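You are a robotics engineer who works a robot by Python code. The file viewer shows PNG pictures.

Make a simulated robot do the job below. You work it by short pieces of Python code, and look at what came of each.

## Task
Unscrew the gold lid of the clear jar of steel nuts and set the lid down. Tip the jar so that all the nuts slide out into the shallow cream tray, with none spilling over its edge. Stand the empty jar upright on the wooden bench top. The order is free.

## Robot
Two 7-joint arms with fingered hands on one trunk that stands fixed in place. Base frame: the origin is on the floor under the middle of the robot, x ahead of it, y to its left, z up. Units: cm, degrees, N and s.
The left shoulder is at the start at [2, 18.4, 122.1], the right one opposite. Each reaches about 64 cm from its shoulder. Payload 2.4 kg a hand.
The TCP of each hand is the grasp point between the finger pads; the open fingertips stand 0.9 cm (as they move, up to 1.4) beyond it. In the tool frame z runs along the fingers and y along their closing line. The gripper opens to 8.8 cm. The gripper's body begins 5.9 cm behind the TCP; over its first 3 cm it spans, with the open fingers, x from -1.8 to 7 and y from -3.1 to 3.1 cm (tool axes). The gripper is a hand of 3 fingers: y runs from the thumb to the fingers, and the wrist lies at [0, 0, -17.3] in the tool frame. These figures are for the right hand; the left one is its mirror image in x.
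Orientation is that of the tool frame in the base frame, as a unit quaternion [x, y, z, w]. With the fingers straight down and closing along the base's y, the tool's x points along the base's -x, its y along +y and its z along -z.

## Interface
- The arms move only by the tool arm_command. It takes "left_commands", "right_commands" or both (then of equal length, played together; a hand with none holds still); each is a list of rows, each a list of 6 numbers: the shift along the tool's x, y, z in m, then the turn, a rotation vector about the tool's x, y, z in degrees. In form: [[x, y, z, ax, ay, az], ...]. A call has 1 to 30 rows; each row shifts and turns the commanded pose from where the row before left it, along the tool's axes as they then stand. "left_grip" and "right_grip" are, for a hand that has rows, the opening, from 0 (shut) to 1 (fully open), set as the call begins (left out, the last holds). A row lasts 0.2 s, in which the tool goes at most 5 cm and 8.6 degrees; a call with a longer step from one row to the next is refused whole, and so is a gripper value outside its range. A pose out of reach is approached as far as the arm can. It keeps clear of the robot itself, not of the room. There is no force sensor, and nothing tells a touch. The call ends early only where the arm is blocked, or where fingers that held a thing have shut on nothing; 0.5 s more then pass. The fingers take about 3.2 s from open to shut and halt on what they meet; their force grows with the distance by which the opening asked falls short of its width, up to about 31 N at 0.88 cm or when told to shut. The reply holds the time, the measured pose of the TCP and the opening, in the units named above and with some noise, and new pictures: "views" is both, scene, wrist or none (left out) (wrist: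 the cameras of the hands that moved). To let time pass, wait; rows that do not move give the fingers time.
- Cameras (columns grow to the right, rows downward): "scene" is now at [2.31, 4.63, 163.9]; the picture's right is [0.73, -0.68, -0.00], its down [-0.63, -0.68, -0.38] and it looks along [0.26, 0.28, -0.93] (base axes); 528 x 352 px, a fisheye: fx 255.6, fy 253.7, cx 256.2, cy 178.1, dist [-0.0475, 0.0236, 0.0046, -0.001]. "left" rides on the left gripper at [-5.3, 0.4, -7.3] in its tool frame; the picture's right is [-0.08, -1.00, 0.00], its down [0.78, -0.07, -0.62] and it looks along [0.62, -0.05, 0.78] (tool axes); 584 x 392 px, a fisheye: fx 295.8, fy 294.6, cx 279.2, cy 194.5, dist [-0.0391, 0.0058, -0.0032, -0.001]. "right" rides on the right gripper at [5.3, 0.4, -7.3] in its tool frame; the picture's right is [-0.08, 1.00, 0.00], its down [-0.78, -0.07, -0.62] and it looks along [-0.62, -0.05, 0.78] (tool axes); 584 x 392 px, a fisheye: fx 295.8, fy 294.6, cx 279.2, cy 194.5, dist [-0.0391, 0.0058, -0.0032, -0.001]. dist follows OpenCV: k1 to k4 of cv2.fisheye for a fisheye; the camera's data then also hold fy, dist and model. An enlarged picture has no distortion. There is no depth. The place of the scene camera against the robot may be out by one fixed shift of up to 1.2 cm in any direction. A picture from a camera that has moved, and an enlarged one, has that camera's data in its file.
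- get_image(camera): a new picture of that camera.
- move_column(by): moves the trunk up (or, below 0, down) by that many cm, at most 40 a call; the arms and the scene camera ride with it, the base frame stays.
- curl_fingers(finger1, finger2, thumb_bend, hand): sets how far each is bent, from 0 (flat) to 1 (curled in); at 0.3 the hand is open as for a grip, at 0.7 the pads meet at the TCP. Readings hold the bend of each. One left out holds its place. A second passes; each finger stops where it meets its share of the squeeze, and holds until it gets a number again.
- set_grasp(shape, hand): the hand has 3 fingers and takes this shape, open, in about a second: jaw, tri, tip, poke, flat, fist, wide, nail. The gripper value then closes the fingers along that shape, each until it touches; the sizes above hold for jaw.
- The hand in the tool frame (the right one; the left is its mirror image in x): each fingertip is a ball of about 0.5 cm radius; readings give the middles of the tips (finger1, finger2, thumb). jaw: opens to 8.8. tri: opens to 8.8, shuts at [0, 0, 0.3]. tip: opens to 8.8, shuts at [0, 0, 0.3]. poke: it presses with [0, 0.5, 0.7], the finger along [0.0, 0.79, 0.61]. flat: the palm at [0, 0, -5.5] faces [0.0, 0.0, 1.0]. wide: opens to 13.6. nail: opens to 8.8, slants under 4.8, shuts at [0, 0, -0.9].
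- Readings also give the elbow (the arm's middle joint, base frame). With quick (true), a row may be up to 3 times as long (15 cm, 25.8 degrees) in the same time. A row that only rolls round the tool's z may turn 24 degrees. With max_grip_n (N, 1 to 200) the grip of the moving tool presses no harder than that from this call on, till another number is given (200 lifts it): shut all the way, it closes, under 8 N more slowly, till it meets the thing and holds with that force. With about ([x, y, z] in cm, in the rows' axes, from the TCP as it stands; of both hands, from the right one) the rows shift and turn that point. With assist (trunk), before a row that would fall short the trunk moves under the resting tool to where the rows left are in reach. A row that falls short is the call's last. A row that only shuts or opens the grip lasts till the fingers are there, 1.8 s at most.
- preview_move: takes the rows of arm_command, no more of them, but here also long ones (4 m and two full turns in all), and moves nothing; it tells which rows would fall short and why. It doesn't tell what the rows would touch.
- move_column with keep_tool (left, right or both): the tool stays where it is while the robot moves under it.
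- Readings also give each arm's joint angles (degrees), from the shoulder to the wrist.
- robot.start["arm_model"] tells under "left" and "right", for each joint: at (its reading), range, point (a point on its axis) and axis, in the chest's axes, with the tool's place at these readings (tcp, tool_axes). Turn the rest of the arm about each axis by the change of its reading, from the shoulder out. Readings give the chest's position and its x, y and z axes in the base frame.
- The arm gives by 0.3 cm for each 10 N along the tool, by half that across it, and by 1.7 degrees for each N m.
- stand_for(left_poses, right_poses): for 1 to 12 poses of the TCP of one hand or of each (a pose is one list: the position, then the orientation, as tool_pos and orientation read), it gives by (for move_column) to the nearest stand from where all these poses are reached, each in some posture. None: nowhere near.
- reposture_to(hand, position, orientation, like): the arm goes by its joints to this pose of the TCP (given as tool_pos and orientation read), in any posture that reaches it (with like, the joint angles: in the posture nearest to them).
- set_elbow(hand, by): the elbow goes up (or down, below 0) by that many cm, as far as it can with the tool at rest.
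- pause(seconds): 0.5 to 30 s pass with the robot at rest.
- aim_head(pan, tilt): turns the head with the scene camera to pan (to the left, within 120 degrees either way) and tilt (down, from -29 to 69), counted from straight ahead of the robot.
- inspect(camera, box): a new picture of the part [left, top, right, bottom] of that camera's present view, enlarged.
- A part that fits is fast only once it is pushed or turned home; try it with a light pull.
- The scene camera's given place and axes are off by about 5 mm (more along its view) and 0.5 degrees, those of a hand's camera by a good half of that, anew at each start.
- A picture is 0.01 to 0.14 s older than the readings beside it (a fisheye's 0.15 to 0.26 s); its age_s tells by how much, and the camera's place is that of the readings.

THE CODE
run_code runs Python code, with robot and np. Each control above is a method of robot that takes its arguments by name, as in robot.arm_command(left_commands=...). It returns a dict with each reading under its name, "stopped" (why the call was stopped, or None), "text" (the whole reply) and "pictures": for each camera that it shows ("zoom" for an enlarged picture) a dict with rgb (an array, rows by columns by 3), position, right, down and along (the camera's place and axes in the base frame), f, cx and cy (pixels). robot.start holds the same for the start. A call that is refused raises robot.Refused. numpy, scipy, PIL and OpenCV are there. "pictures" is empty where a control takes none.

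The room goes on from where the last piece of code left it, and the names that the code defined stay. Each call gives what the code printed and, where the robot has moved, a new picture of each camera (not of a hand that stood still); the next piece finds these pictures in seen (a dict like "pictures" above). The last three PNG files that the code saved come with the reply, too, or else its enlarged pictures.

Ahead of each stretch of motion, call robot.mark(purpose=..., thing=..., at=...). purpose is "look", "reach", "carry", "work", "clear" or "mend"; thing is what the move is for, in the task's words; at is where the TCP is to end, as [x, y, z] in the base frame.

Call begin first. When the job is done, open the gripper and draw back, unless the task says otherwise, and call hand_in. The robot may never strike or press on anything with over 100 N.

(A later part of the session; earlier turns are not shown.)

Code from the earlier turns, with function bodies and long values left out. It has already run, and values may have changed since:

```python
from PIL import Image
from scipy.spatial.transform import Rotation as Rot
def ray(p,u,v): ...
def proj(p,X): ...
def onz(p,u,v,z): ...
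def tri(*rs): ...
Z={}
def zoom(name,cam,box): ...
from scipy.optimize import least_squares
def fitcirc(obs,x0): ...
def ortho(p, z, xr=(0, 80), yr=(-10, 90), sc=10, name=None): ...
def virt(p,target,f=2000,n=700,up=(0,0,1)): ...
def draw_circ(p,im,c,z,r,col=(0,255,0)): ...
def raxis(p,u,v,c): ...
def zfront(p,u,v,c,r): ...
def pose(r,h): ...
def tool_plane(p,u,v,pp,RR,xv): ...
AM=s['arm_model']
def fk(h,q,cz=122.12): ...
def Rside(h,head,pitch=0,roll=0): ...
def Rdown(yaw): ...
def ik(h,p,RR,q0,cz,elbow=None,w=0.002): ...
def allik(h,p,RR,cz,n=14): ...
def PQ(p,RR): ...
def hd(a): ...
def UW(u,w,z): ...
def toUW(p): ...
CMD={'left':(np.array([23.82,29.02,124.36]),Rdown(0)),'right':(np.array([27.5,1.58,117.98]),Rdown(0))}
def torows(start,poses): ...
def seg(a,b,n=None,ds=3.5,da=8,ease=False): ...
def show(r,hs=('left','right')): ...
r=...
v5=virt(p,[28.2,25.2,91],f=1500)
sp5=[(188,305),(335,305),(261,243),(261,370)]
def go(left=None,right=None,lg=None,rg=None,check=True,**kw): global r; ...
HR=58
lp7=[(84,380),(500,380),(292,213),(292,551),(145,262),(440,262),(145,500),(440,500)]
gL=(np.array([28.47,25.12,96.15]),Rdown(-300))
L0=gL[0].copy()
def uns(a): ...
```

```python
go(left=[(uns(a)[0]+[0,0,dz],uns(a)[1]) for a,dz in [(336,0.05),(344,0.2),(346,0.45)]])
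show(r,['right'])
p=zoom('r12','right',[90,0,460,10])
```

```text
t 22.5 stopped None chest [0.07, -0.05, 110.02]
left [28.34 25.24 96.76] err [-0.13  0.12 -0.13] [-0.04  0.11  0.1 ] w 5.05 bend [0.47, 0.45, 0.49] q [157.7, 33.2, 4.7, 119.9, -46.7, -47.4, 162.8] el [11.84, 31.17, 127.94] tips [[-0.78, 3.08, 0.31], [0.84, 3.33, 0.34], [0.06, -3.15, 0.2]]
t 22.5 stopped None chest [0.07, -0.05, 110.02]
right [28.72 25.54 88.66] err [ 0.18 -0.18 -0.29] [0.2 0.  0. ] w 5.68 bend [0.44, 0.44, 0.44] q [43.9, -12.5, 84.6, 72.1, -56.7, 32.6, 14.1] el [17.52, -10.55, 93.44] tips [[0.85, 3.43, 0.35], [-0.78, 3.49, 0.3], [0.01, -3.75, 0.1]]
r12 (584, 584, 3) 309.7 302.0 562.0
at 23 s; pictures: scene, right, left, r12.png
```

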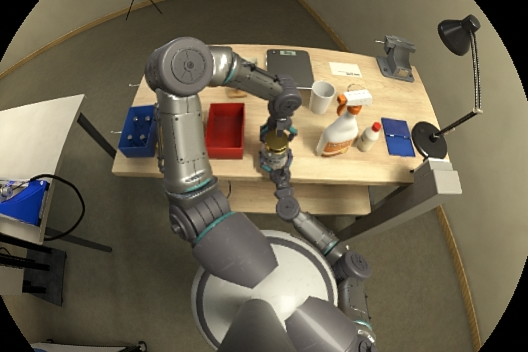

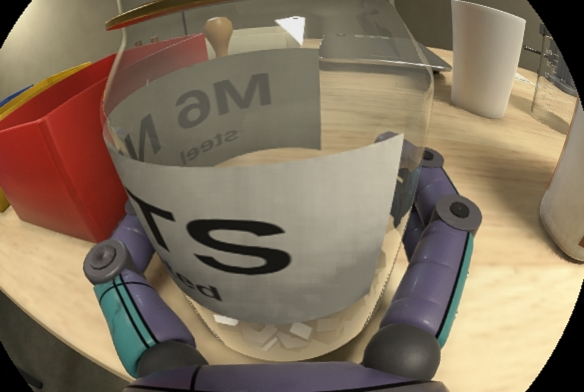

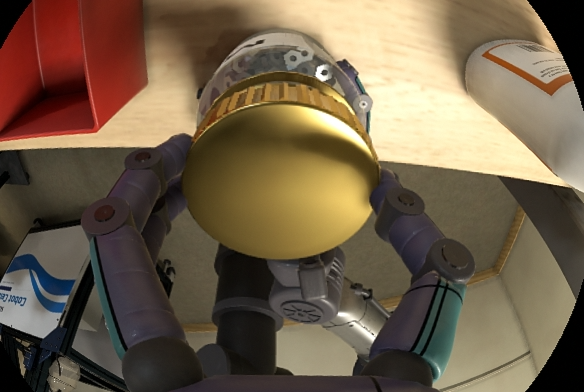

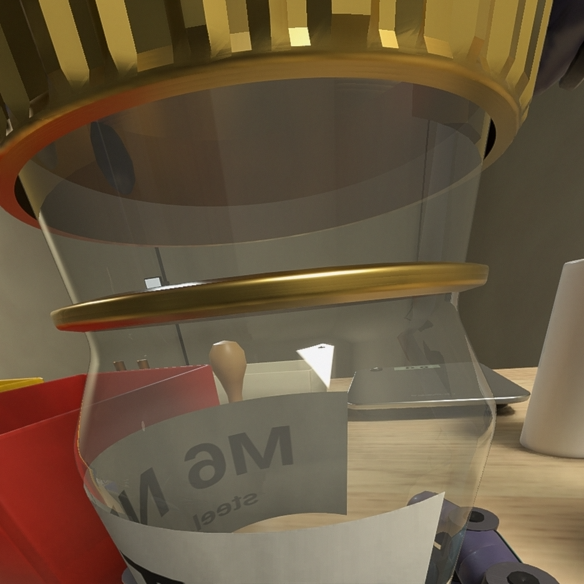

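```python
print('bin near bottom',tri(ray(seen['right'],97,241),ray(Z['rjar2'],374,85),ray(v5,45,392),ray(Z['s11'],57,302)))
print('bin far bottom',tri(ray(seen['left'],147,84),ray(Z['rjar2'],510,400)))
robot.mark(purpose='carry',thing='gold lid',at=[37.8,31.8,86.7])
p0=CMD['left'][0].copy()
go(left=[(p0+[0,0,dz],Rdown(46)) for dz in [0.5,1.4,2.8]])
p=zoom('r13','right',[0,0,584,10])
```

```text
bin near bottom (array([21.51, 31.07, 85.73]), [0.15, 0.07, 0.05, 0.21])
bin far bottom (array([28.83, 29.69, 98.15]), [0.28, 0.28])
t 23.5 stopped None chest [0.03, -0.0, 110.22]
left [28.41 25.14 99.58] err [-0.06  0.02 -0.11] [-0.04  0.11  0.1 ] w 4.86 bend [0.49, 0.45, 0.5] q [162.8, 28.4, 2.2, 118.2, -37.3, -50.1, 155.3] el [10.93, 29.63, 129.63] tips [[-0.87, 2.8, 0.29], [0.84, 3.33, 0.34], [0.06, -3.15, 0.2]]
r13 (584, 584, 3) 136.1 291.8 291.8
at 24 s; pictures: scene, right, left, r13.png
```

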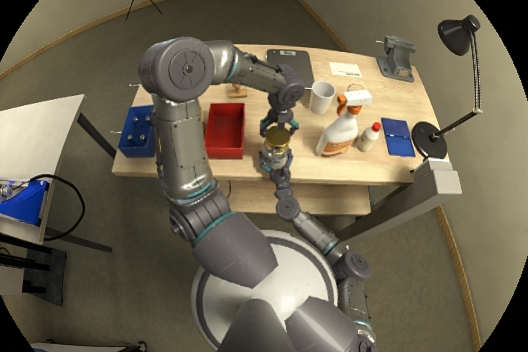

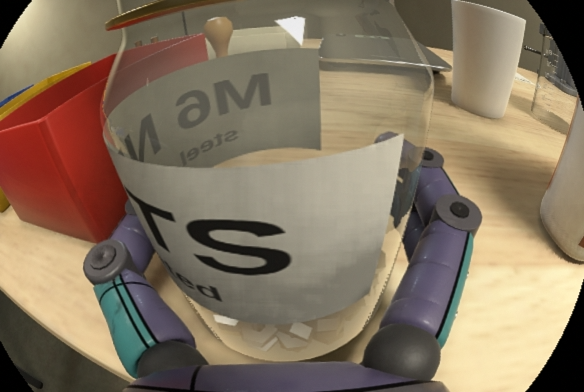

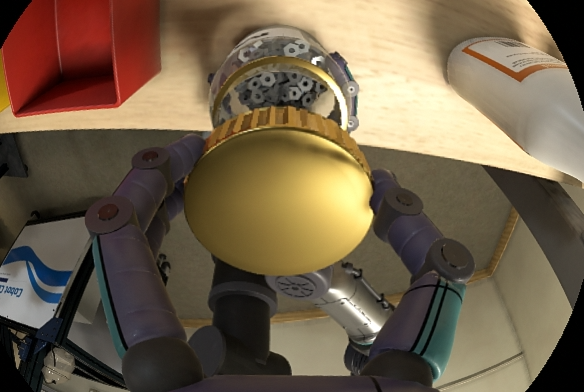

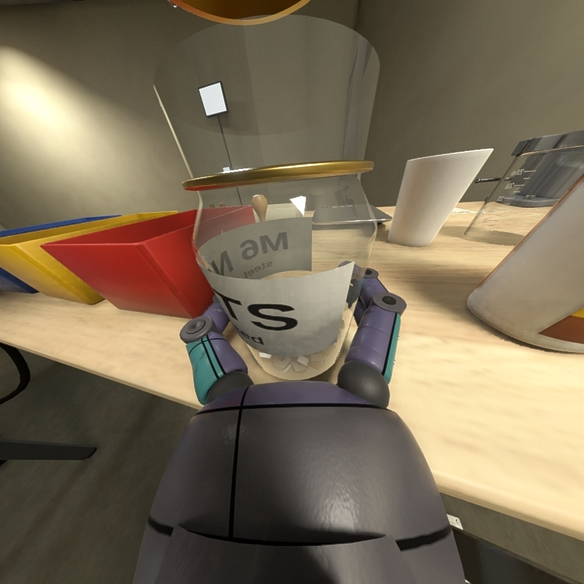

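```python
zoom('l14','left',[150,50,410,290])
zoom('s14','scene',[245,105,310,170])
```

```text
l14 (584, 584, 3) 552.7 289.8 353.7
s14 (528, 528, 3) 1947.0 92.5 589.7
at 24 s; pictures: l14.png, s14.png
```

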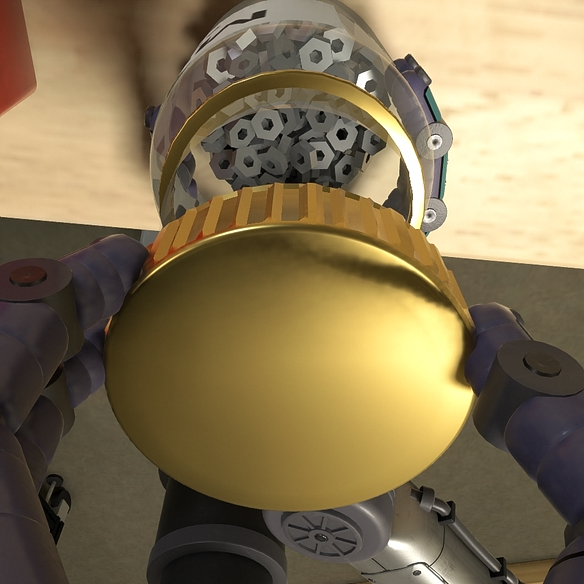

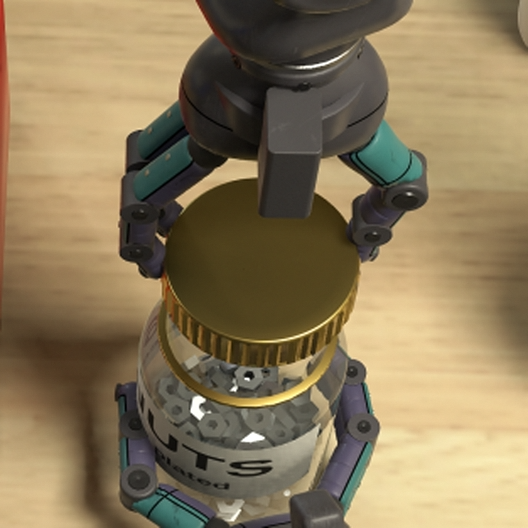

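```python
def fitdisc(obs,c0,rad,prior=0.0):
    def res(x):
        n=Rot.from_rotvec([x[3],x[4],0]).apply([0,0,1]);e=[]
        for p,pts in obs:
            for u,v in pts:
                o,d=ray(p,u,v);X=o+d*((x[:3]-o)@n)/(d@n);e.append(np.linalg.norm(X-x[:3])-rad)
        return np.r_[e,x[3]*prior,x[4]*prior]
    f=least_squares(res,np.r_[c0,0,0]);return f.x[:3],np.degrees(f.x[3:]),np.abs(f.fun).max()
lp14=[(106,355),(474,367),(290,226),(300,511),(160,265),(420,272),(160,466),(425,470)]
sp14=[(166,260),(359,260),(262,341),(194,203),(194,317),(331,317),(331,203)]
pp,RR=pose(r,'left')
for obs in ([(Z['l14'],lp14)],[(Z['s14'],sp14)],[(Z['l14'],lp14),(Z['s14'],sp14)]):
    c,t,e=fitdisc(obs,[28.2,25,100],3.0);print(c,t,e,RR.inv().apply(c-pp))
print(fitdisc([(Z['l7'],lp7)],[28.2,25,96.3],3.0),fitdisc([(Z['s5'],sp5+[(209,261),(313,350)])],[28.2,25,96.3],3.0))
```

```text
[ 27.96  24.47 100.19] [-3.09 -0.79] 0.008981385269045461 [ 0.8  -0.14 -0.61]
[28.23 24.88 99.55] [-3.67 -0.75] 0.0009187420001262048 [ 0.31 -0.05  0.03]
[ 27.93  24.58 100.22] [-4.31 -1.47] 0.11378684374249515 [ 0.74 -0.05 -0.64]
(array([28.45, 25.24, 96.32]), array([-0.63, -1.2 ]), np.float64(0.010596541565159878)) (array([28.62, 25.79, 96.14]), array([-2.61, -2.37]), np.float64(0.024048078894887137))
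at 24 s; pictures: none, as the robot has not moved
```

```python
from scipy.interpolate import CubicSpline
LP=np.array([38.3,32.3,86.55])
a=CMD['left'][0]
pts=[a+(LP-a)*[f,f,0]+[0,0,z-a[2]] for f,z in [(.08,100.0),(.25,100.1),(.48,99.9),(.7,99.2),(.87,97.7),(.96,95.5),(1,93),(1,90.7),(1,88.9),(1,87.7),(1,87.0),(1,86.7),(1,86.55)]]
left=[(p,Rdown(46-6*min(1,(i+1)/7))) for i,p in enumerate(pts)]
g=CMD['right'];back=(g[0]-hd(HR)*7.5,g[1]);park=(np.array([26,0,93.]),Rside('right',45))
right=[g]*6+[(g[0]-hd(HR)*d,g[1]) for d in [0.8,2.4,4.7,7.3]]+seg(back,park,n=6)
go(left=left,right=right,rg=1)
zoom('l15','left',[150,50,410,290])
zoom('s15','scene',[235,95,315,175])
```

```text
t 27.2 stopped None chest [0.02, -0.0, 110.19]
left [38.26 32.31 86.36] err [-0.04  0.01 -0.19] [-0.28 -0.23  0.01] w 4.86 bend [0.49, 0.45, 0.5] q [119.0, 33.4, 10.5, 76.9, -36.5, -45.7, 132.2] el [20.8, 31.32, 117.79] tips [[-0.87, 2.8, 0.29], [0.84, 3.33, 0.34], [0.06, -3.15, 0.2]]
right [26.09 -0.08 92.73] err [ 0.09 -0.08 -0.27] [-0.03 -0.11 -0.04] w 8.82 bend [0.3, 0.3, 0.3] q [41.1, 47.4, 83.0, 136.9, -56.9, 48.6, 4.3] el [13.77, -34.12, 96.27] tips [[0.75, 4.95, 0.32], [-0.84, 4.88, 0.26], [-0.02, -4.99, 0.34]]
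l15 (584, 584, 3) 552.7 289.8 353.7
s15 (528, 528, 3) 1570.3 139.6 547.4
at 27 s; pictures: scene, right, left, l15.png, s15.png
```

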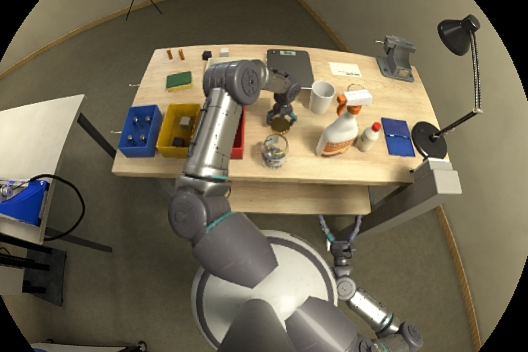

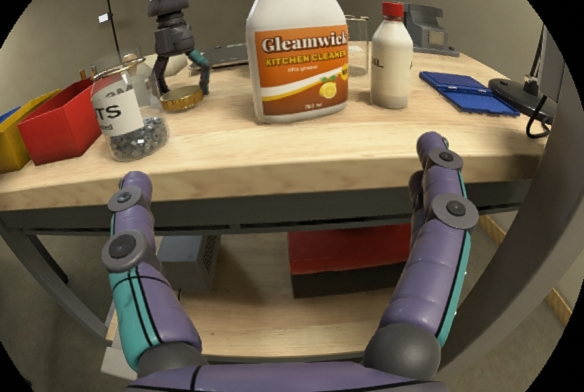

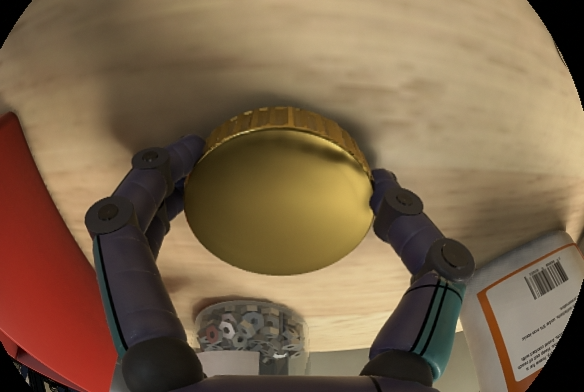

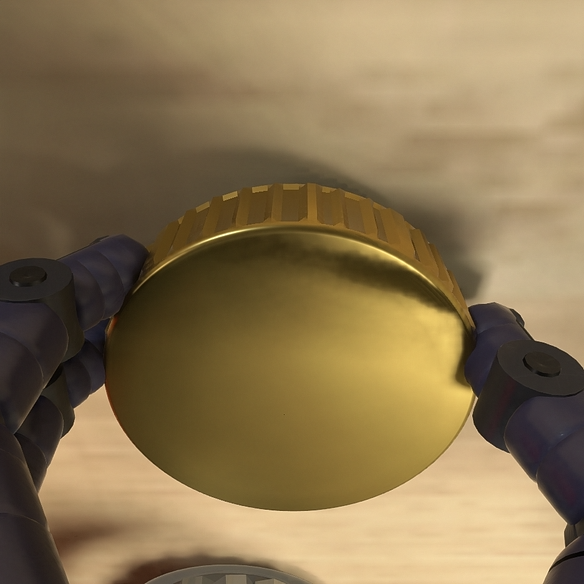

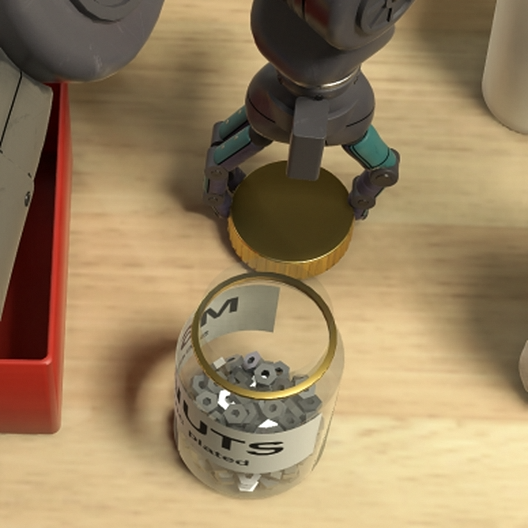

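```python
p=zoom('r16','right',[150,60,220,125])
p=zoom('r16b','right',[75,40,195,170]);v16=virt(p,[28.3,25.2,91],f=1300);Image.fromarray(v16['rgb']).save('r16b.png')
qn=np.array(r['left_joint angles'])
for cz in [110.2,120]:
  q0,e,E=ik('left',np.array([37,31,96+(cz-110)]),Rdown(40),qn,cz);print('start',q0,e,E)
  for a,bk,zz in [(25,7,93),(25,5,100)]:
    q,e,E=ik('left',np.array([28.3,25.1,zz])-hd(a)*bk,Rside('left',a),[-4,35,134,121,-70,98,0],cz,elbow=np.array([-3,38,98]),w=0.0002);print(cz,a,bk,zz,q,e,E)
    for t in np.linspace(0,1,7):
        p,Rm,pts=fk('left',q0+(q-q0)*t,cz);print('    ',p,Rm[:,2],pts[5],pts[3])
```

```text
r16 (584, 584, 3) 1890.9 976.3 1033.5
r16b (584, 584, 3) 839.6 830.8 643.6
start [138.86  32.58   7.37  85.46 -35.57 -56.76 134.47] 0.0003707212536306328 [ 17.31  31.02 123.84]
110.2 25 7 93 [-13.25  51.   118.97 144.   -82.34  97.78  -2.59] 0.8770247791368012 [-0.63 35.58 93.55]
     [37.  31.  96.2] [-0. -0. -1.] [ 37.    31.   113.51] [ 17.31  31.02 123.84]
     [35.69 18.74 83.71] [ 0.04 -0.3  -0.95] [ 34.97  23.87 100.23] [ 21.35  31.44 116.09]
     [30.41  6.24 79.21] [ 0.12 -0.67 -0.73] [28.39 17.91 91.83] [ 21.72  31.96 107.73]
     [27.03 -1.07 82.38] [ 0.35 -0.87 -0.35] [20.96 13.98 88.42] [ 18.69  32.63 100.32]
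     [27.27  0.4  87.7 ] [ 0.72 -0.69 -0.03] [14.77 12.36 88.3 ] [13.11 33.47 95.09]
     [27.12  9.72 90.8 ] [ 0.98 -0.18  0.06] [10.11 12.78 89.73] [ 6.21 34.46 92.79]
     [22.11 22.01 92.37] [0.9  0.43 0.03] [ 6.49 14.58 91.9 ] [-0.63 35.58 93.55]
110.2 25 5 100 [  5.63  49.06 113.67 144.   -78.37 104.74 -10.86] 5.402010674700675 [ 4.75 34.93 92.93]
     [37.  31.  96.2] [-0. -0. -1.] [ 37.    31.   113.51] [ 17.31  31.02 123.84]
     [37.17 18.91 85.38] [ 0.1  -0.29 -0.95] [ 35.39  24.   101.83] [ 21.05  31.35 117.16]
     [33.59  6.48 81.93] [ 0.21 -0.67 -0.71] [29.95 18.04 94.29] [ 22.    31.78 109.86]
     [30.96 -0.85 85.81] [ 0.43 -0.85 -0.3 ] [23.59 13.91 91.04] [ 20.25  32.34 103.03]
     [31.04  0.51 92.11] [ 0.75 -0.66  0.08] [18.13 11.96 90.77] [16.28 33.06 97.56]
     [30.7   9.73 95.9 ] [ 0.97 -0.13  0.23] [14.   12.02 91.99] [10.82 33.93 94.08]
     [25.63 21.95 96.5 ] [0.86 0.49 0.16] [10.75 13.53 93.79] [ 4.75 34.93 92.93]
start [138.86  32.58   7.37  85.46 -35.57 -56.76 134.47] 0.00037072124954800386 [ 17.31  31.02 133.64]
120 25 7 93 [-15.58  44.68 119.56 119.94 -83.22  92.53  16.5 ] 0.000558367878484425 [ -1.76  33.63 101.75]
     [ 37.  31. 106.] [-0. -0. -1.] [ 37.    31.   123.31] [ 17.31  31.02 133.64]
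     [37.48 19.72 93.79] [ 0.08 -0.26 -0.96] [ 36.12  24.27 110.44] [ 21.61  31.06 125.86]
     [33.79  7.96 87.74] [ 0.18 -0.61 -0.77] [ 30.72  18.59 101.06] [ 22.17  31.22 117.25]
     [30.8   0.77 88.11] [ 0.41 -0.8  -0.44] [23.75 14.63 95.73] [ 19.16  31.53 109.43]
     [30.16  1.65 90.62] [ 0.75 -0.64 -0.16] [17.16 12.74 93.4 ] [ 13.33  32.05 103.75]
     [28.52 10.2  91.85] [ 0.99 -0.16 -0.05] [11.45 12.91 92.72] [  5.89  32.75 101.09]
     [21.96 22.14 93.  ] [ 0.91  0.42 -0.  ] [ 6.27 14.83 93.01] [ -1.76  33.63 101.75]
120 25 5 100 [-20.96  48.05 132.29 138.91 -78.36  87.36   1.47] 0.001019356560424124 [ -2.6   34.93 103.12]
     [ 37.  31. 106.] [-0. -0. -1.] [ 37.    31.   123.31] [ 17.31  31.02 133.64]
     [35.62 17.72 93.57] [ 0.02 -0.31 -0.95] [ 35.31  23.13 110.01] [ 21.61  31.19 125.56]
     [30.33  4.69 89.37] [ 0.08 -0.7  -0.71] [ 28.98  16.77 101.69] [ 21.91  31.51 116.77]
     [27.56 -2.47 92.54] [ 0.32 -0.89 -0.33] [21.98 12.86 98.32] [ 18.51  32.03 109.03]
     [28.7  -0.34 97.02] [ 0.72 -0.7  -0.05] [16.31 11.71 97.88] [ 12.33  32.8  103.73]
     [28.95  9.89 98.87] [ 0.98 -0.18  0.02] [11.92 12.95 98.61] [  4.77  33.78 101.7 ]
     [ 23.77  22.99 100.  ] [0.91 0.42 0.  ] [  8.08  15.67 100.  ] [ -2.6   34.93 103.12]
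at 27 s; pictures: r16.png, r16b.png
```

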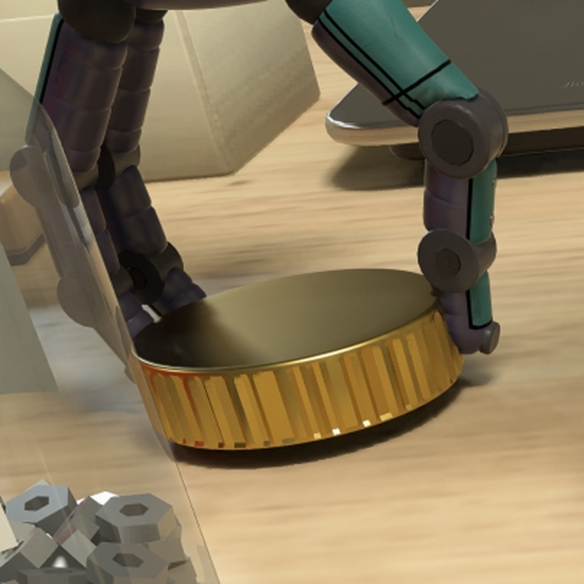

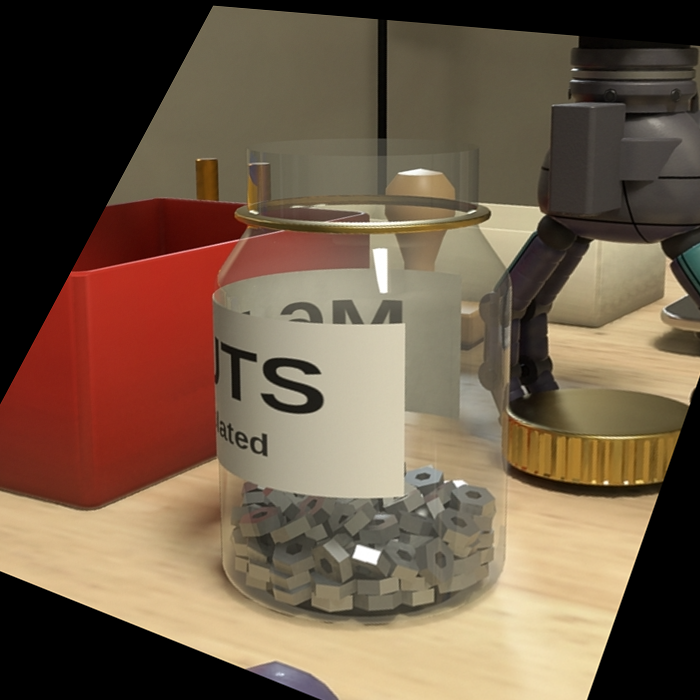

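```python
pp,RR=pose(r,'left')
for n,a,b in [('box top L',(553,107),(291,137)),('box top R',(590,106),(323,138)),('box bot R',(590,213),(319,181))]:
    X,e=tri(ray(v16,*a),ray(Z['s15'],*b));print(n,X,e,RR.inv().apply(X-pp))
ring_s=[(192,336),(336,336),(264,272),(264,399)]
A=np.array([onz(Z['s15'],u,v,94.4)[:2] for u,v in ring_s]);print('ring scene',least_squares(lambda x:np.hypot(*(A-x[:2]).T)-x[2],[28,25,3]).x)
for uv in [(235,214),(491,214),(214,300),(512,300),(247,150),(479,150)]: print(uv,raxis(v16,*uv,np.array([28.45,25.1])))
J=np.array([28.45,25.05,90.2])
def spline(keys,n):
    K=np.array(keys,float);cs=CubicSpline(K[:,0],K[:,1:],bc_type='natural');return cs(np.linspace(K[0,0],K[-1,0],n+1)[1:])
for dz in [12,16]:
  for HL in [15,25,35]:
    b=J-hd(HL)*3
    keys=[(0,38.3,32.3,86.4+dz,40,90),(5,38,31,101.5,(40+HL)/2,50),(10,32,27,101.5,HL,14),(13,b[0],b[1],98.5,HL,2),(16,b[0],b[1],93,HL,0),(19,*(J+hd(HL)*.5),HL,0)]
    ps=[(k[:3]-[0,0,dz],Rside('left',k[3],k[4])) for k in spline(keys,21)]
    print(dz,HL,robot.preview_move(left_commands=torows(CMD['left'],ps))['text'])
```

```text
box top L [35.32 30.58 96.6 ] [0.22, 0.22] [  3.32   0.62 -10.25]
box top R [36.14 29.59 96.69] [0.14, 0.14] [  3.33  -0.66 -10.35]
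box bot R [36.22 29.47 93.67] [0.13, 0.13] [ 3.36 -0.83 -7.32]
ring scene [28.52 25.34  3.02]
(235, 214) (np.float64(2.9416422958794928), np.float64(94.42193453518587))
(491, 214) (np.float64(3.227236743635383), np.float64(94.43248246159331))
(214, 300) (np.float64(3.4908558553316373), np.float64(92.34303061496567))
(512, 300) (np.float64(3.782704769298756), np.float64(92.36278278769078))
(247, 150) (np.float64(2.6276600546369124), np.float64(95.94103571919898))
(479, 150) (np.float64(2.9080087893163467), np.float64(95.94654064344027))
12 15 every row is in reach
left fingertips at the last pose, as now bent (base frame): [[28.5, 28.0, 78.9], [28.3, 28.4, 77.3], [29.9, 22.2, 78.1]]
12 25 left hand would fall short: row 15 (row 15: joint 2, 6 at its end (1 is at the shoulder); short by 1.0 cm and 1.0 degrees; another posture of the arm reaches the last pose; with assist the robot looks for a place from which the rows are in reach)
left fingertips at the last pose, as now bent (base frame): [[27.9, 27.9, 78.9], [27.7, 28.4, 77.3], [30.3, 22.5, 78.1]]
12 35 every row is in reach
left fingertips at the last pose, as now bent (base frame): [[27.5, 27.8, 78.9], [27.2, 28.2, 77.3], [30.8, 22.9, 78.1]]
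16 15 every row is in reach
left fingertips at the last pose, as now bent (base frame): [[28.5, 28.0, 74.9], [28.3, 28.4, 73.3], [29.9, 22.2, 74.1]]
16 25 every row is in reach
left fingertips at the last pose, as now bent (base frame): [[27.9, 27.9, 74.9], [27.7, 28.4, 73.3], [30.3, 22.5, 74.1]]
16 35 every row is in reach
left fingertips at the last pose, as now bent (base frame): [[27.4, 27.8, 74.9], [27.2, 28.2, 73.3], [30.7, 22.9, 74.1]]
at 27 s; pictures: scene
```

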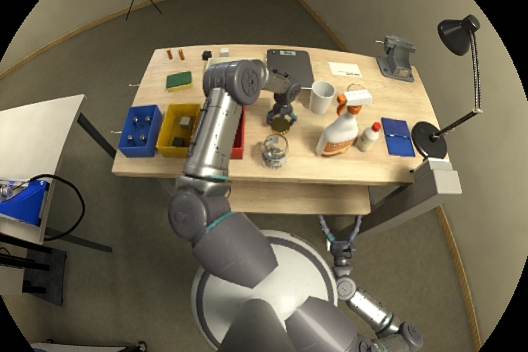

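```python
def hand_spheres(openy=5.0):
    Sx=[]
    for sy,xs in ((1,(-.8,.8)),(-1,(0,))):
        for x in xs:
            for y,z in ([(2.2,-5.7),(3.6,-3.45),(4.5,-1.35),(5,0.3)] if openy>4.5 else [(2.2,-5.7),(3.2,-4.9),(4.2,-3.9),(4.3,-2.6),(4.3,-1.3),(3.6,0.3)]): Sx.append((x,sy*y,z,.8))
    Sx+=[(0,1,-7.5,2.2),(0,-1,-7.5,2.2),(0,0,-9,2.6),(0,0,-11.5,2.6),(0,0,-14,3.2),(0,0,-17.3,5),(-6,.4,-7.3,1.3),(-4,.4,-8,1.1),(2.6,0,-8,1.1),(2.6,0,-9.7,1.1)]
    return np.array(Sx)
def dseg(P,a,b):
    a=np.array(a,float);b=np.array(b,float);t=np.clip((P-a)@(b-a)/((b-a)@(b-a)),0,1);return np.linalg.norm(P-a-t[:,None]*(b-a),axis=1)
def dcyl(P,c,rad,top):
    dr=np.hypot(P[:,0]-c[0],P[:,1]-c[1])-rad;dz=P[:,2]-top
    return np.where((dr>0)&(dz>0),np.hypot(dr,dz),np.maximum(dr,dz))
def dbox(P,u0,u1,w0,w1,top,bot=0):
    u=(P[:,0]-P[:,1])/2**.5;w=(P[:,0]+P[:,1])/2**.5
    D=np.c_[np.maximum(u0-u,u-u1),np.maximum(w0-w,w-w1),np.maximum(P[:,2]-top,bot-P[:,2])]
    return np.linalg.norm(np.maximum(D,0),axis=1)+np.minimum(D.max(1),0)
OBS={'jar':lambda P:dcyl(P,J,3.7,96.1),
 'spray':lambda P:np.minimum.reduce([dcyl(P,(42,16),3,103),dcyl(P,(47,14),3,106),dseg(P,(39.5,17.5,112),(47,15,112))-2.2,dseg(P,(40.2,17,106),(41,17,111))-1.2]),
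 'bins':lambda P:dbox(P,-42,-6.3,36.5,53,92.7),'bench':lambda P:dbox(P,-50,70,32,93,85.5,81),
 'stamp':lambda P:dcyl(P,(36.8,50.9),2,93.5),'mug':lambda P:dcyl(P,(53,30),4.2,96),'tray':lambda P:dbox(P,-22.2,-3.8,68.2,77.5,89.9)}
def clear(p,Rm,pts=None,openy=5.0,skip=()):
    H=hand_spheres(openy);Pn=p+H[:,:3]@Rm.T;rad=H[:,3]
    if pts is not None:
        t=np.linspace(0,1,6)[:,None];Pn=np.r_[Pn,pts[3]+(pts[5]-pts[3])*t];rad=np.r_[rad,6,5,4.5,4.5,4.5,5]
    return {k:float((f(Pn)-rad).min()) for k,f in OBS.items() if k not in skip}
def mind(L): return {k:round(min(d[k] for d in L),1) for k in L[0]}
for dz in [12,16]:
  cz=110.2+dz
  for tp,hh,pt in [((33,30,101),35,25),((30,28,101),35,15),((34,33,101),45,25),((30,30,101),45,20)]:
    for el in [(18,35,cz-3),(12,39,cz-8),(6,38,cz-13)]:
        q,e,E=ik('left',np.array(tp,float),Rside('left',hh,pt),[70,55,45,125,-40,70,60],cz,elbow=np.array(el),w=0.0002)
        F=[fk('left',qn+(q-qn)*t,cz) for t in np.linspace(0,1,21)];Pp=np.array([f[0] for f in F])
        print(dz,tp,hh,pt,q.round(0),round(e,2),'len',np.linalg.norm(np.diff(Pp,axis=0),axis=1).sum().round(1),'mid',Pp[10].round(0),{k:v for k,v in mind([clear(*f) for f in F]).items() if v<8})
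```

```text
12 (33, 30, 101) 35 25 [ 99.  57.  35. 133.   5.  96.  45.] 0.0 len 24.5 mid [42. 22. 96.] {'jar': 2.9, 'spray': -1.1, 'bins': 7.0, 'bench': 6.2, 'mug': 6.9}
12 (33, 30, 101) 35 25 [ 51.  69.  92. 133.  -7.  96.  19.] 0.0 len 38.6 mid [41. 15. 95.] {'jar': 2.0, 'spray': -2.6, 'bins': 7.0, 'bench': 3.2, 'mug': 6.3}
12 (33, 30, 101) 35 25 [  9.  60. 141. 134. -16.  92.  -2.] 0.0 len 56.8 mid [39.  6. 96.] {'jar': 2.5, 'spray': -3.3, 'bins': 7.0, 'bench': 1.8, 'mug': 6.1}
12 (30, 28, 101) 35 15 [ 74.  58.  52. 136. -14. 115.  38.] 0.01 len 31.7 mid [40. 19. 94.] {'jar': 0.1, 'spray': -3.4, 'bins': 7.0, 'bench': 3.4, 'mug': 6.6}
12 (30, 28, 101) 35 15 [ 54.  63.  75. 136. -23. 111.  26.] 0.0 len 37.8 mid [39. 15. 93.] {'jar': 0.0, 'spray': -2.3, 'bins': 7.0, 'bench': 2.0, 'mug': 6.3}
12 (30, 28, 101) 35 15 [ 12.  60. 122. 136. -35. 101.   7.] 0.0 len 53.5 mid [37.  7. 93.] {'jar': 0.4, 'spray': -1.6, 'bins': 7.0, 'bench': 0.0, 'mug': 6.1}
12 (34, 33, 101) 45 25 [ 98.  58.  40. 127.  12.  97.  45.] 0.0 len 26.5 mid [44. 24. 97.] {'jar': 3.9, 'spray': 0.9, 'bins': 6.8, 'bench': 6.9, 'mug': 5.1}
12 (34, 33, 101) 45 25 [ 49.  67.  99. 127.  -2.  99.  20.] 0.0 len 41.0 mid [43. 16. 96.] {'jar': 3.3, 'spray': -3.4, 'bins': 6.9, 'bench': 3.9, 'mug': 6.1}
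12 (34, 33, 101) 45 25 [ 13.  57. 142. 127. -13.  96.  -0.] 0.0 len 58.3 mid [42.  8. 97.] {'jar': 3.4, 'spray': -3.7, 'bins': 6.9, 'bench': 2.7, 'mug': 6.0}
12 (30, 30, 101) 45 20 [ 65.  62.  70. 135.  -6. 115.  34.] 0.04 len 35.8 mid [41. 18. 95.] {'jar': 0.6, 'spray': -3.3, 'bins': 6.4, 'bench': 3.6, 'mug': 6.4}
12 (30, 30, 101) 45 20 [ 52.  63.  84. 135. -11. 114.  27.] 0.0 len 39.7 mid [41. 15. 94.] {'jar': 0.6, 'spray': -3.0, 'bins': 6.6, 'bench': 2.9, 'mug': 6.2}
12 (30, 30, 101) 45 20 [ 14.  58. 128. 135. -25. 108.   6.] 0.0 len 55.7 mid [39.  7. 95.] {'jar': 1.1, 'spray': -2.7, 'bins': 6.8, 'bench': 1.3, 'mug': 6.0}
16 (33, 30, 101) 35 25 [ 91.  52.  34. 126.   2.  96.  52.] 0.0 len 23.2 mid [42. 23. 98.] {'jar': 3.2, 'spray': -0.8, 'bins': 7.4, 'mug': 7.2}
16 (33, 30, 101) 35 25 [ 54.  65.  81. 126. -11.  94.  27.] 0.0 len 34.0 mid [41. 17. 97.] {'jar': 2.3, 'spray': -2.9, 'bins': 7.4, 'bench': 6.1}
16 (33, 30, 101) 35 25 [ 12.  59. 130. 126. -21.  88.   7.] 0.0 len 51.6 mid [39.  8. 97.] {'jar': 2.5, 'spray': -2.7, 'bins': 7.4, 'bench': 4.7}
16 (30, 28, 101) 35 15 [ 76.  48.  40. 127.  -9. 115.  53.] 0.01 len 28.0 mid [41. 21. 96.] {'jar': 0.6, 'spray': -3.3, 'bins': 7.1, 'bench': 6.4, 'mug': 7.9}
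16 (30, 28, 101) 35 15 [ 52.  58.  70. 127. -25. 109.  33.] 0.0 len 34.9 mid [39. 17. 95.] {'jar': 0.5, 'spray': -2.4, 'bins': 7.2, 'bench': 4.8}
16 (30, 28, 101) 35 15 [ 15.  58. 112. 127. -38.  99.  15.] 0.0 len 48.6 mid [37.  9. 95.] {'jar': 0.6, 'spray': -1.2, 'bins': 7.2, 'bench': 3.1}
16 (34, 33, 101) 45 25 [ 91.  52.  38. 119.  10.  95.  53.] 0.0 len 24.9 mid [44. 24. 99.] {'jar': 4.4, 'spray': 1.2, 'bins': 6.8, 'mug': 5.5}
16 (34, 33, 101) 45 25 [ 52.  64.  87. 119.  -5.  96.  28.] 0.0 len 36.4 mid [43. 18. 98.] {'jar': 3.8, 'spray': -3.5, 'bins': 6.9, 'bench': 7.0, 'mug': 6.9}
16 (34, 33, 101) 45 25 [ 15.  57. 132. 119. -17.  92.   8.] 0.0 len 53.5 mid [42.  9. 98.] {'jar': 3.9, 'spray': -3.6, 'bins': 6.9, 'bench': 5.7}
16 (30, 30, 101) 45 20 [ 82.  47.  39. 127.   7. 113.  59.] 0.0 len 27.9 mid [42. 22. 97.] {'jar': 1.3, 'spray': -1.1, 'bins': 6.1, 'bench': 7.5, 'mug': 7.4}
16 (30, 30, 101) 45 20 [ 52.  59.  77. 127. -13. 111.  34.] 0.0 len 36.2 mid [41. 17. 96.] {'jar': 1.1, 'spray': -3.3, 'bins': 6.6, 'bench': 5.8}
16 (30, 30, 101) 45 20 [ 16.  56. 119. 127. -28. 104.  14.] 0.0 len 50.8 mid [39.  9. 96.] {'jar': 1.1, 'spray': -2.2, 'bins': 6.8, 'bench': 4.3}
at 27 s; pictures: none, as the robot has not moved
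```

```python
import time
from scipy.optimize import minimize
_m=AM['left'];_ax=[np.array(a)/np.linalg.norm(a) for a in _m['axis']];_pt=np.array(_m['point'])
def fkv(Q,cz):
    n=len(Q);Rm=np.tile(np.eye(3),(n,1,1));T=np.zeros((n,3));pts=[]
    for i in range(7):
        pts.append(Rm@_pt[i]+T)
        Ri=Rot.from_rotvec(np.radians(Q[:,i]-_m['at'][i])[:,None]*_ax[i]).as_matrix();ti=_pt[i]-Ri@_pt[i]
        T=T+np.einsum('nij,nj->ni',Rm,ti);Rm=Rm@Ri
    return Rm@np.array(_m['tcp'])+T+[0,0,cz],Rm@np.array(_m['tool_axes']).T,np.stack(pts,1)+[0,0,cz]
HS=hand_spheres()
def pathinfo(qs,cz,n=14):
    Q=np.concatenate([a+(b-a)*np.linspace(0,1,n)[:,None] for a,b in zip(qs,qs[1:])])
    p,Rm,pts=fkv(Q,cz);Pn=(p[:,None]+np.einsum('nij,kj->nki',Rm,HS[:,:3])).reshape(-1,3);rad=np.tile(HS[:,3],len(Q))
    return p,Rm,{k:round(float((OBS[k](Pn)-rad).min()),3) if n!=14 else (OBS[k](Pn)-rad) for k in ['jar','spray','bins','mug','bench']}
rgL=np.array(_m['range']);t0=time.time();SOL={}
for dz,HL in [(14,25)]:
    cz=110.2+dz
    for bk,zz in [(7.5,92)]:
        qp,e,E=ik('left',np.array([J[0],J[1],zz])-hd(HL)*bk,Rside('left',HL),[-4,35,134,121,-70,98,0],cz,elbow=np.array([-2,33,104]),w=0.0002)
        def cost(qv):
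            p,Rm,c=pathinfo([qn,qv,qp],cz)
            return np.linalg.norm(np.diff(p,axis=0),axis=1).sum()+10*np.linalg.norm(np.diff(Rm,axis=0),axis=(1,2)).sum()/1.41+sum(5*(np.maximum((4.5 if k=='spray' else 2.8)-v,0)**2).sum() for k,v in c.items())
        for x0 in ([100,50,25,125,10,90,55],[110,40,15,110,15,60,75]):
            o=minimize(cost,np.array(x0,float),method='SLSQP',bounds=[(a+6,b-6) for a,b in rgL],options=dict(maxiter=80))
            p,Rm,c=pathinfo([qn,o.x,qp],cz,n=7);print(dz,HL,qp.round(0),round(e,2),'via',o.x.round(0),round(o.fun,1),c,time.time()-t0);print(np.c_[p,Rm[:,:,2],Rm[:,:,0]]);SOL[tuple(x0)]=o.x
```

```text
14 25 [-13.  39. 117. 103. -84.  92.  27.] 0.0 via [110.  33. -20. 134. -58. 109.  90.] 93.8 {'jar': 2.438, 'spray': 4.549, 'bins': 3.232, 'mug': 6.908, 'bench': 4.9} 0.6789624691009521
[[ 38.24  32.25 100.57   0.     0.01  -1.    -0.77  -0.64  -0.  ]
 [ 39.14  31.84  97.13   0.24  -0.    -0.97  -0.86  -0.47  -0.21]
 [ 38.98  30.36  95.42   0.45  -0.08  -0.89  -0.86  -0.31  -0.41]
 [ 37.74  28.24  95.6    0.63  -0.19  -0.75  -0.77  -0.19  -0.61]
 [ 35.6   26.21  97.75   0.78  -0.29  -0.55  -0.61  -0.16  -0.77]
 [ 32.87  25.07 101.68   0.89  -0.33  -0.32  -0.39  -0.2   -0.9 ]
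 [ 29.75  25.41 106.93   0.96  -0.27  -0.06  -0.13  -0.27  -0.95]
 [ 29.75  25.41 106.93   0.96  -0.27  -0.06  -0.13  -0.27  -0.95]
 [ 28.13  17.32 102.09   0.91  -0.41  -0.03  -0.2   -0.37  -0.91]
 [ 26.22  11.37  99.92   0.91  -0.41   0.04  -0.18  -0.48  -0.86]
 [ 25.36   8.66  98.98   0.96  -0.28   0.09  -0.08  -0.54  -0.84]
 [ 25.31   9.7   97.58   0.99  -0.06   0.08   0.04  -0.5   -0.87]
 [ 24.58  14.35  94.98   0.98   0.19   0.03   0.09  -0.31  -0.95]
 [ 21.65  21.88  92.     0.91   0.42  -0.    -0.    -0.    -1.  ]]
14 25 [-13.  39. 117. 103. -84.  92.  27.] 0.0 via [109.  34. -20. 132. -60. 109.  91.] 93.7 {'jar': 2.466, 'spray': 4.622, 'bins': 3.232, 'mug': 6.774, 'bench': 4.9} 1.2974779605865479
[[ 38.24  32.25 100.57   0.     0.01  -1.    -0.77  -0.64  -0.  ]
 [ 39.24  32.    97.15   0.24   0.    -0.97  -0.85  -0.47  -0.21]
 [ 39.18  30.59  95.46   0.46  -0.07  -0.89  -0.86  -0.31  -0.42]
 [ 38.    28.45  95.63   0.64  -0.19  -0.74  -0.77  -0.19  -0.61]
 [ 35.86  26.31  97.76   0.78  -0.3   -0.55  -0.61  -0.16  -0.78]
 [ 33.08  25.05 101.69   0.88  -0.35  -0.3   -0.39  -0.2   -0.9 ]
 [ 29.9   25.3  106.94   0.95  -0.31  -0.04  -0.13  -0.29  -0.95]
 [ 29.9   25.3  106.94   0.95  -0.31  -0.04  -0.13  -0.29  -0.95]
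 [ 28.23  17.33 102.13   0.9   -0.43  -0.01  -0.19  -0.38  -0.9 ]
 [ 26.29  11.46  99.94   0.91  -0.42   0.06  -0.17  -0.49  -0.86]
 [ 25.4    8.78  98.96   0.95  -0.29   0.11  -0.07  -0.55  -0.83]
 [ 25.3    9.81  97.54   0.99  -0.06   0.09   0.05  -0.5   -0.86]
 [ 24.55  14.41  94.96   0.98   0.19   0.04   0.1   -0.31  -0.95]
 [ 21.65  21.88  92.     0.91   0.42  -0.    -0.    -0.    -1.  ]]
at 27 s; pictures: none, as the robot has not moved
```

```python
def swivel(q,cz):
    p,Rm,pts=fkv(q[None],cz);sh,el,wr=pts[0,1],pts[0,3],pts[0,5];a=(wr-sh)/np.linalg.norm(wr-sh)
    up=np.array([0,0,1.])-a*a[2];up/=np.linalg.norm(up);lf=np.cross(up,a);return np.degrees(np.arctan2((el-sh)@lf,(el-sh)@up))
print(swivel(qn,110.2))
for dz in [14,18]:
  cz=110.2+dz
  for sw in [55,70]:
    tgt=np.array([24,23,98.5]);Rt=Rside('left',25,5).as_matrix()
    def cost(qv):
        p,Rm,c=pathinfo([qn,qv],cz);p=np.r_[p,[tgt]];Rm=np.r_[Rm,[Rt]]
        return np.linalg.norm(np.diff(p,axis=0),axis=1).sum()+12*np.linalg.norm(np.diff(Rm,axis=0),axis=(1,2)).sum()/1.41+sum(5*(np.maximum((4.5 if k=='spray' else 2.8)-v,0)**2).sum() for k,v in c.items())+.2*(swivel(qv,cz)-sw)**2
    bd=[(a+10,b-10) for a,b in rgL];bd[5]=(40,100)
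    o=minimize(cost,np.array([100,50,25,125,10,90,55.]),method='SLSQP',bounds=bd,options=dict(maxiter=120))
    p,Rm,c=pathinfo([qn,o.x],cz,n=7);print(dz,sw,'via',o.x.round(0),round(o.fun,1),c);print(np.c_[p,Rm[:,:,2],Rm[:,:,0]]);SOL[(dz,sw)]=o.x
```

```text
25.326955900939094
14 55 via [150.  77. -14. 134.  -3.  40.  43.] 40.2 {'jar': 4.151, 'spray': 8.435, 'bins': 5.253, 'mug': 7.772, 'bench': 11.052}
[[ 38.24  32.25 100.57   0.     0.01  -1.    -0.77  -0.64  -0.  ]
 [ 37.58  32.31 100.05   0.17  -0.13  -0.98  -0.82  -0.56  -0.07]
 [ 36.86  32.09  99.93   0.35  -0.21  -0.91  -0.83  -0.52  -0.2 ]
 [ 35.95  31.76 100.08   0.51  -0.23  -0.83  -0.79  -0.51  -0.34]
 [ 34.68  31.3  100.3    0.64  -0.19  -0.75  -0.71  -0.51  -0.48]
 [ 32.88  30.56 100.43   0.71  -0.11  -0.69  -0.64  -0.5   -0.58]
 [ 30.51  29.32 100.46   0.73  -0.02  -0.68  -0.61  -0.47  -0.64]]
14 70 via [151.  90. -10. 134.   3.  41.  26.] 41.0 {'jar': 2.798, 'spray': 8.444, 'bins': 5.567, 'mug': 7.772, 'bench': 10.911}
[[ 38.24  32.25 100.57   0.     0.01  -1.    -0.77  -0.64  -0.  ]
 [ 37.55  32.41 100.06   0.19  -0.16  -0.97  -0.83  -0.56  -0.07]
 [ 36.94  32.23 100.03   0.39  -0.25  -0.89  -0.83  -0.52  -0.21]
 [ 36.15  31.9  100.24   0.57  -0.26  -0.78  -0.76  -0.52  -0.38]
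 [ 34.94  31.32 100.37   0.69  -0.21  -0.69  -0.67  -0.53  -0.52]
 [ 33.16  30.15 100.28   0.76  -0.12  -0.64  -0.6   -0.52  -0.61]
 [ 30.81  28.05 100.07   0.76  -0.05  -0.65  -0.59  -0.47  -0.65]]
18 55 via [147.  79. -13. 134.  -3.  40.  42.] 41.6 {'jar': 5.469, 'spray': 8.668, 'bins': 7.463, 'mug': 10.311, 'bench': 14.073}
[[ 38.24  32.25 104.57   0.     0.01  -1.    -0.77  -0.64  -0.  ]
 [ 37.37  32.32 103.76   0.16  -0.13  -0.98  -0.82  -0.57  -0.06]
 [ 36.47  32.1  103.39   0.34  -0.22  -0.92  -0.83  -0.53  -0.18]
 [ 35.39  31.74 103.3    0.5   -0.24  -0.84  -0.79  -0.52  -0.32]
 [ 33.94  31.24 103.29   0.62  -0.19  -0.76  -0.72  -0.52  -0.46]
 [ 31.97  30.43 103.23   0.69  -0.12  -0.71  -0.66  -0.52  -0.55]
 [ 29.44  29.08 103.12   0.71  -0.03  -0.71  -0.63  -0.49  -0.61]]
18 70 via [148.  92.  -8. 133.   3.  40.  25.] 42.3 {'jar': 4.526, 'spray': 8.718, 'bins': 7.431, 'mug': 10.311, 'bench': 13.809}
[[ 38.24  32.25 104.57   0.     0.01  -1.    -0.77  -0.64  -0.  ]
 [ 37.4   32.46 103.82   0.18  -0.16  -0.97  -0.83  -0.56  -0.06]
 [ 36.66  32.34 103.57   0.38  -0.26  -0.89  -0.83  -0.52  -0.2 ]
 [ 35.76  32.07 103.54   0.56  -0.27  -0.79  -0.77  -0.53  -0.36]
 [ 34.45  31.55 103.45   0.68  -0.21  -0.7   -0.68  -0.54  -0.5 ]
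 [ 32.58  30.41 103.15   0.74  -0.12  -0.66  -0.61  -0.52  -0.59]
 [ 30.16  28.3  102.76   0.74  -0.05  -0.68  -0.61  -0.49  -0.63]]
at 27 s; pictures: none, as the robot has not moved
```

```python
go(left=[(LP-[0,0,.17],CMD['left'][1])],check=False)
robot.mark(purpose='clear',thing='gold lid',at=[38.3,32.3,100.4])
go(left=[CMD['left']],lg=1,check=False)
assert r['left_gripper_width']>8
r=robot.move_column(by=14)
for h in CMD: CMD[h]=(CMD[h][0]+[0,0,14],CMD[h][1])
show(r)
qn=np.array(r['left_joint angles']);cz=r['chest position'][2];sw=68
bd[1]=(0,77)
o=minimize(cost,np.array([100,50,25,125,10,90,55.]),method='SLSQP',bounds=bd,options=dict(maxiter=120))
p,Rm,c=pathinfo([qn,o.x],cz,n=7);print('via',o.x.round(0),swivel(o.x,cz),round(o.fun,1),c);print(np.c_[p,Rm[:,:,2],Rm[:,:,0]])
```

```text
t 27.7 stopped None chest [0.03, -0.02, 110.19]
left [38.33 32.39 86.31] err [ 0.03  0.09 -0.07] [-0.28 -0.23  0.01] w 4.86 bend [0.49, 0.45, 0.5] q [118.5, 33.3, 10.6, 76.6, -36.4, -45.5, 132.1] el [21.08, 31.2, 117.49] tips [[-0.87, 2.8, 0.29], [0.84, 3.33, 0.34], [0.06, -3.15, 0.2]]
t 29.3 stopped None chest [0.03, -0.02, 110.19]
left [38.33 32.39 86.32] err [ 0.03  0.09 -0.06] [-0.28 -0.23  0.01] w 8.72 bend [0.3, 0.29, 0.31] q [118.6, 33.3, 10.6, 76.6, -36.4, -45.5, 132.1] el [21.08, 31.2, 117.49] tips [[-0.83, 4.93, 0.32], [0.75, 4.99, 0.41], [0.06, -4.99, 0.29]]
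t 31.6 stopped None chest [-0.02, 0.01, 124.14]
left [ 38.32  32.32 100.27] err [ 0.02  0.02 -0.11] [-0.28 -0.23  0.01] w 8.76 bend [0.3, 0.29, 0.31] q [118.4, 34.5, 12.0, 76.8, -38.8, -46.1, 133.4] el [20.73, 31.61, 131.54] tips [[-0.83, 4.93, 0.32], [0.75, 4.99, 0.41], [0.06, -4.99, 0.29]]
right [ 26.08  -0.01 106.73] err [ 0.08 -0.01 -0.27] [-0.03 -0.11 -0.04] w 8.82 bend [0.3, 0.3, 0.3] q [41.0, 47.2, 82.9, 136.8, -57.0, 48.6, 4.2] el [13.92, -33.93, 110.26] tips [[0.75, 4.95, 0.32], [-0.84, 4.88, 0.26], [-0.02, -4.99, 0.34]]
via [145.  77.   4. 134.  18.  40.  29.] 64.64387143317575 50.7 {'jar': 5.197, 'spray': 4.585, 'bins': 8.282, 'mug': 7.663, 'bench': 12.239}
[[ 38.2   32.35 100.29   0.     0.01  -1.    -0.77  -0.64  -0.  ]
 [ 38.42  30.09 100.3    0.19  -0.2   -0.96  -0.83  -0.55  -0.05]
 [ 38.81  28.47 101.29   0.39  -0.32  -0.86  -0.83  -0.52  -0.19]
 [ 38.86  27.75 102.63   0.57  -0.33  -0.75  -0.77  -0.54  -0.35]
 [ 38.13  27.68 103.68   0.69  -0.26  -0.67  -0.68  -0.56  -0.48]
 [ 36.31  27.71 104.08   0.75  -0.16  -0.65  -0.61  -0.54  -0.57]
 [ 33.35  27.21 103.86   0.73  -0.06  -0.68  -0.62  -0.49  -0.61]]
at 32 s; pictures: scene, right, left
```

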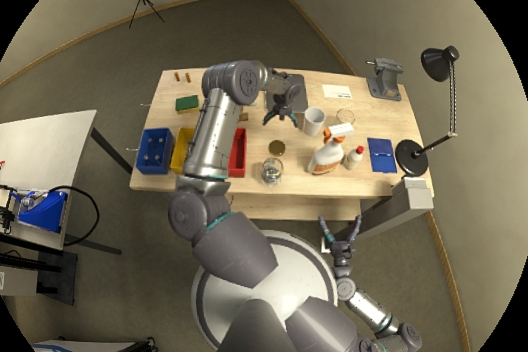

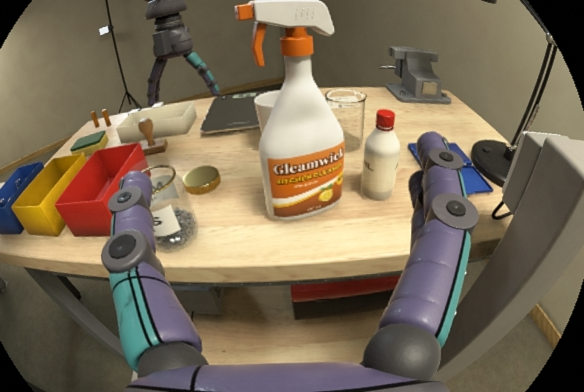

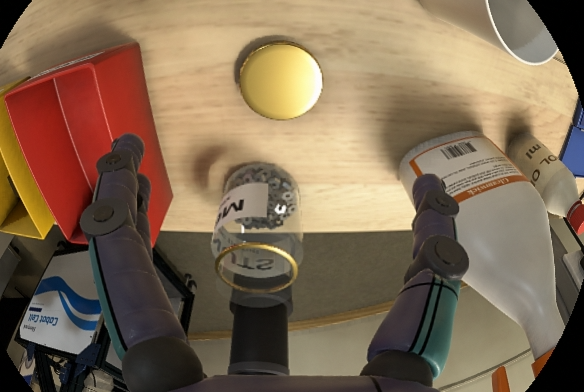

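```python
zoom('l17','left',[190,155,330,300])
p=zoom('r17','right',[105,85,210,165]);v17=virt(p,[42,60,88],f=1800);Image.fromarray(v17['rgb']).save('r17.png')
zoom('l17b','left',[0,0,280,10])
qv=np.array([146,80,-8,133,-2,44,38.])
p,Rm,c=pathinfo([qn,qv],cz,n=9);print(swivel(qv,cz),c);print(np.c_[p,Rm[:,:,2]])
assert c['jar']>2.5 and c['spray']>5
robot.mark(purpose='reach',thing='jar of steel nuts',at=[float(v) for v in J+hd(25)*.6])
r=robot.reposture_to(hand='left',position=[float(v) for v in p[-1]],orientation=[float(v) for v in Rot.from_matrix(Rm[-1]).as_quat()],like=[float(v) for v in qv])
CMD['left']=(p[-1].copy(),Rot.from_matrix(Rm[-1]));show(r)
```

```text
l17 (584, 584, 3) 1101.6 372.5 153.7
r17 (584, 584, 3) 1200.1 871.4 628.4
l17b (584, 584, 3) 271.9 582.9 582.9
59.10879075632727 {'jar': 5.297, 'spray': 7.653, 'bins': 5.718, 'mug': 7.663, 'bench': 10.995}
[[ 38.2   32.35 100.29   0.     0.01  -1.  ]
 [ 37.93  32.04  99.8    0.14  -0.11  -0.98]
 [ 37.69  31.67  99.68   0.28  -0.2   -0.94]
 [ 37.41  31.37  99.85   0.42  -0.24  -0.87]
 [ 36.94  31.19 100.18   0.55  -0.24  -0.8 ]
 [ 36.19  31.1  100.53   0.66  -0.2   -0.73]
 [ 35.06  31.   100.77   0.73  -0.13  -0.67]
 [ 33.49  30.74 100.86   0.76  -0.05  -0.65]
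 [ 31.5   30.17 100.8    0.76   0.04  -0.65]]
t 33.8 stopped None chest [-0.06, 0.06, 124.06]
left [ 31.44  30.25 100.74] err [-0.06  0.08 -0.06] [-0.01  0.19  0.13] w 8.76 bend [0.3, 0.29, 0.31] q [147.0, 79.3, -9.3, 133.3, -2.3, 44.0, 38.8] el [6.06, 41.81, 126.17] tips [[-0.83, 4.93, 0.32], [0.75, 4.99, 0.41], [0.06, -4.99, 0.29]]
right [ 26.09   0.08 106.89] err [ 0.09  0.08 -0.11] [-0.03 -0.11 -0.04] w 8.82 bend [0.3, 0.3, 0.3] q [41.1, 47.3, 83.0, 137.0, -56.7, 48.7, 4.0] el [13.92, -33.93, 110.26] tips [[0.75, 4.95, 0.32], [-0.84, 4.88, 0.26], [-0.02, -4.99, 0.34]]
at 34 s; pictures: scene, right, left, l17.png, r17.png, l17b.png
```

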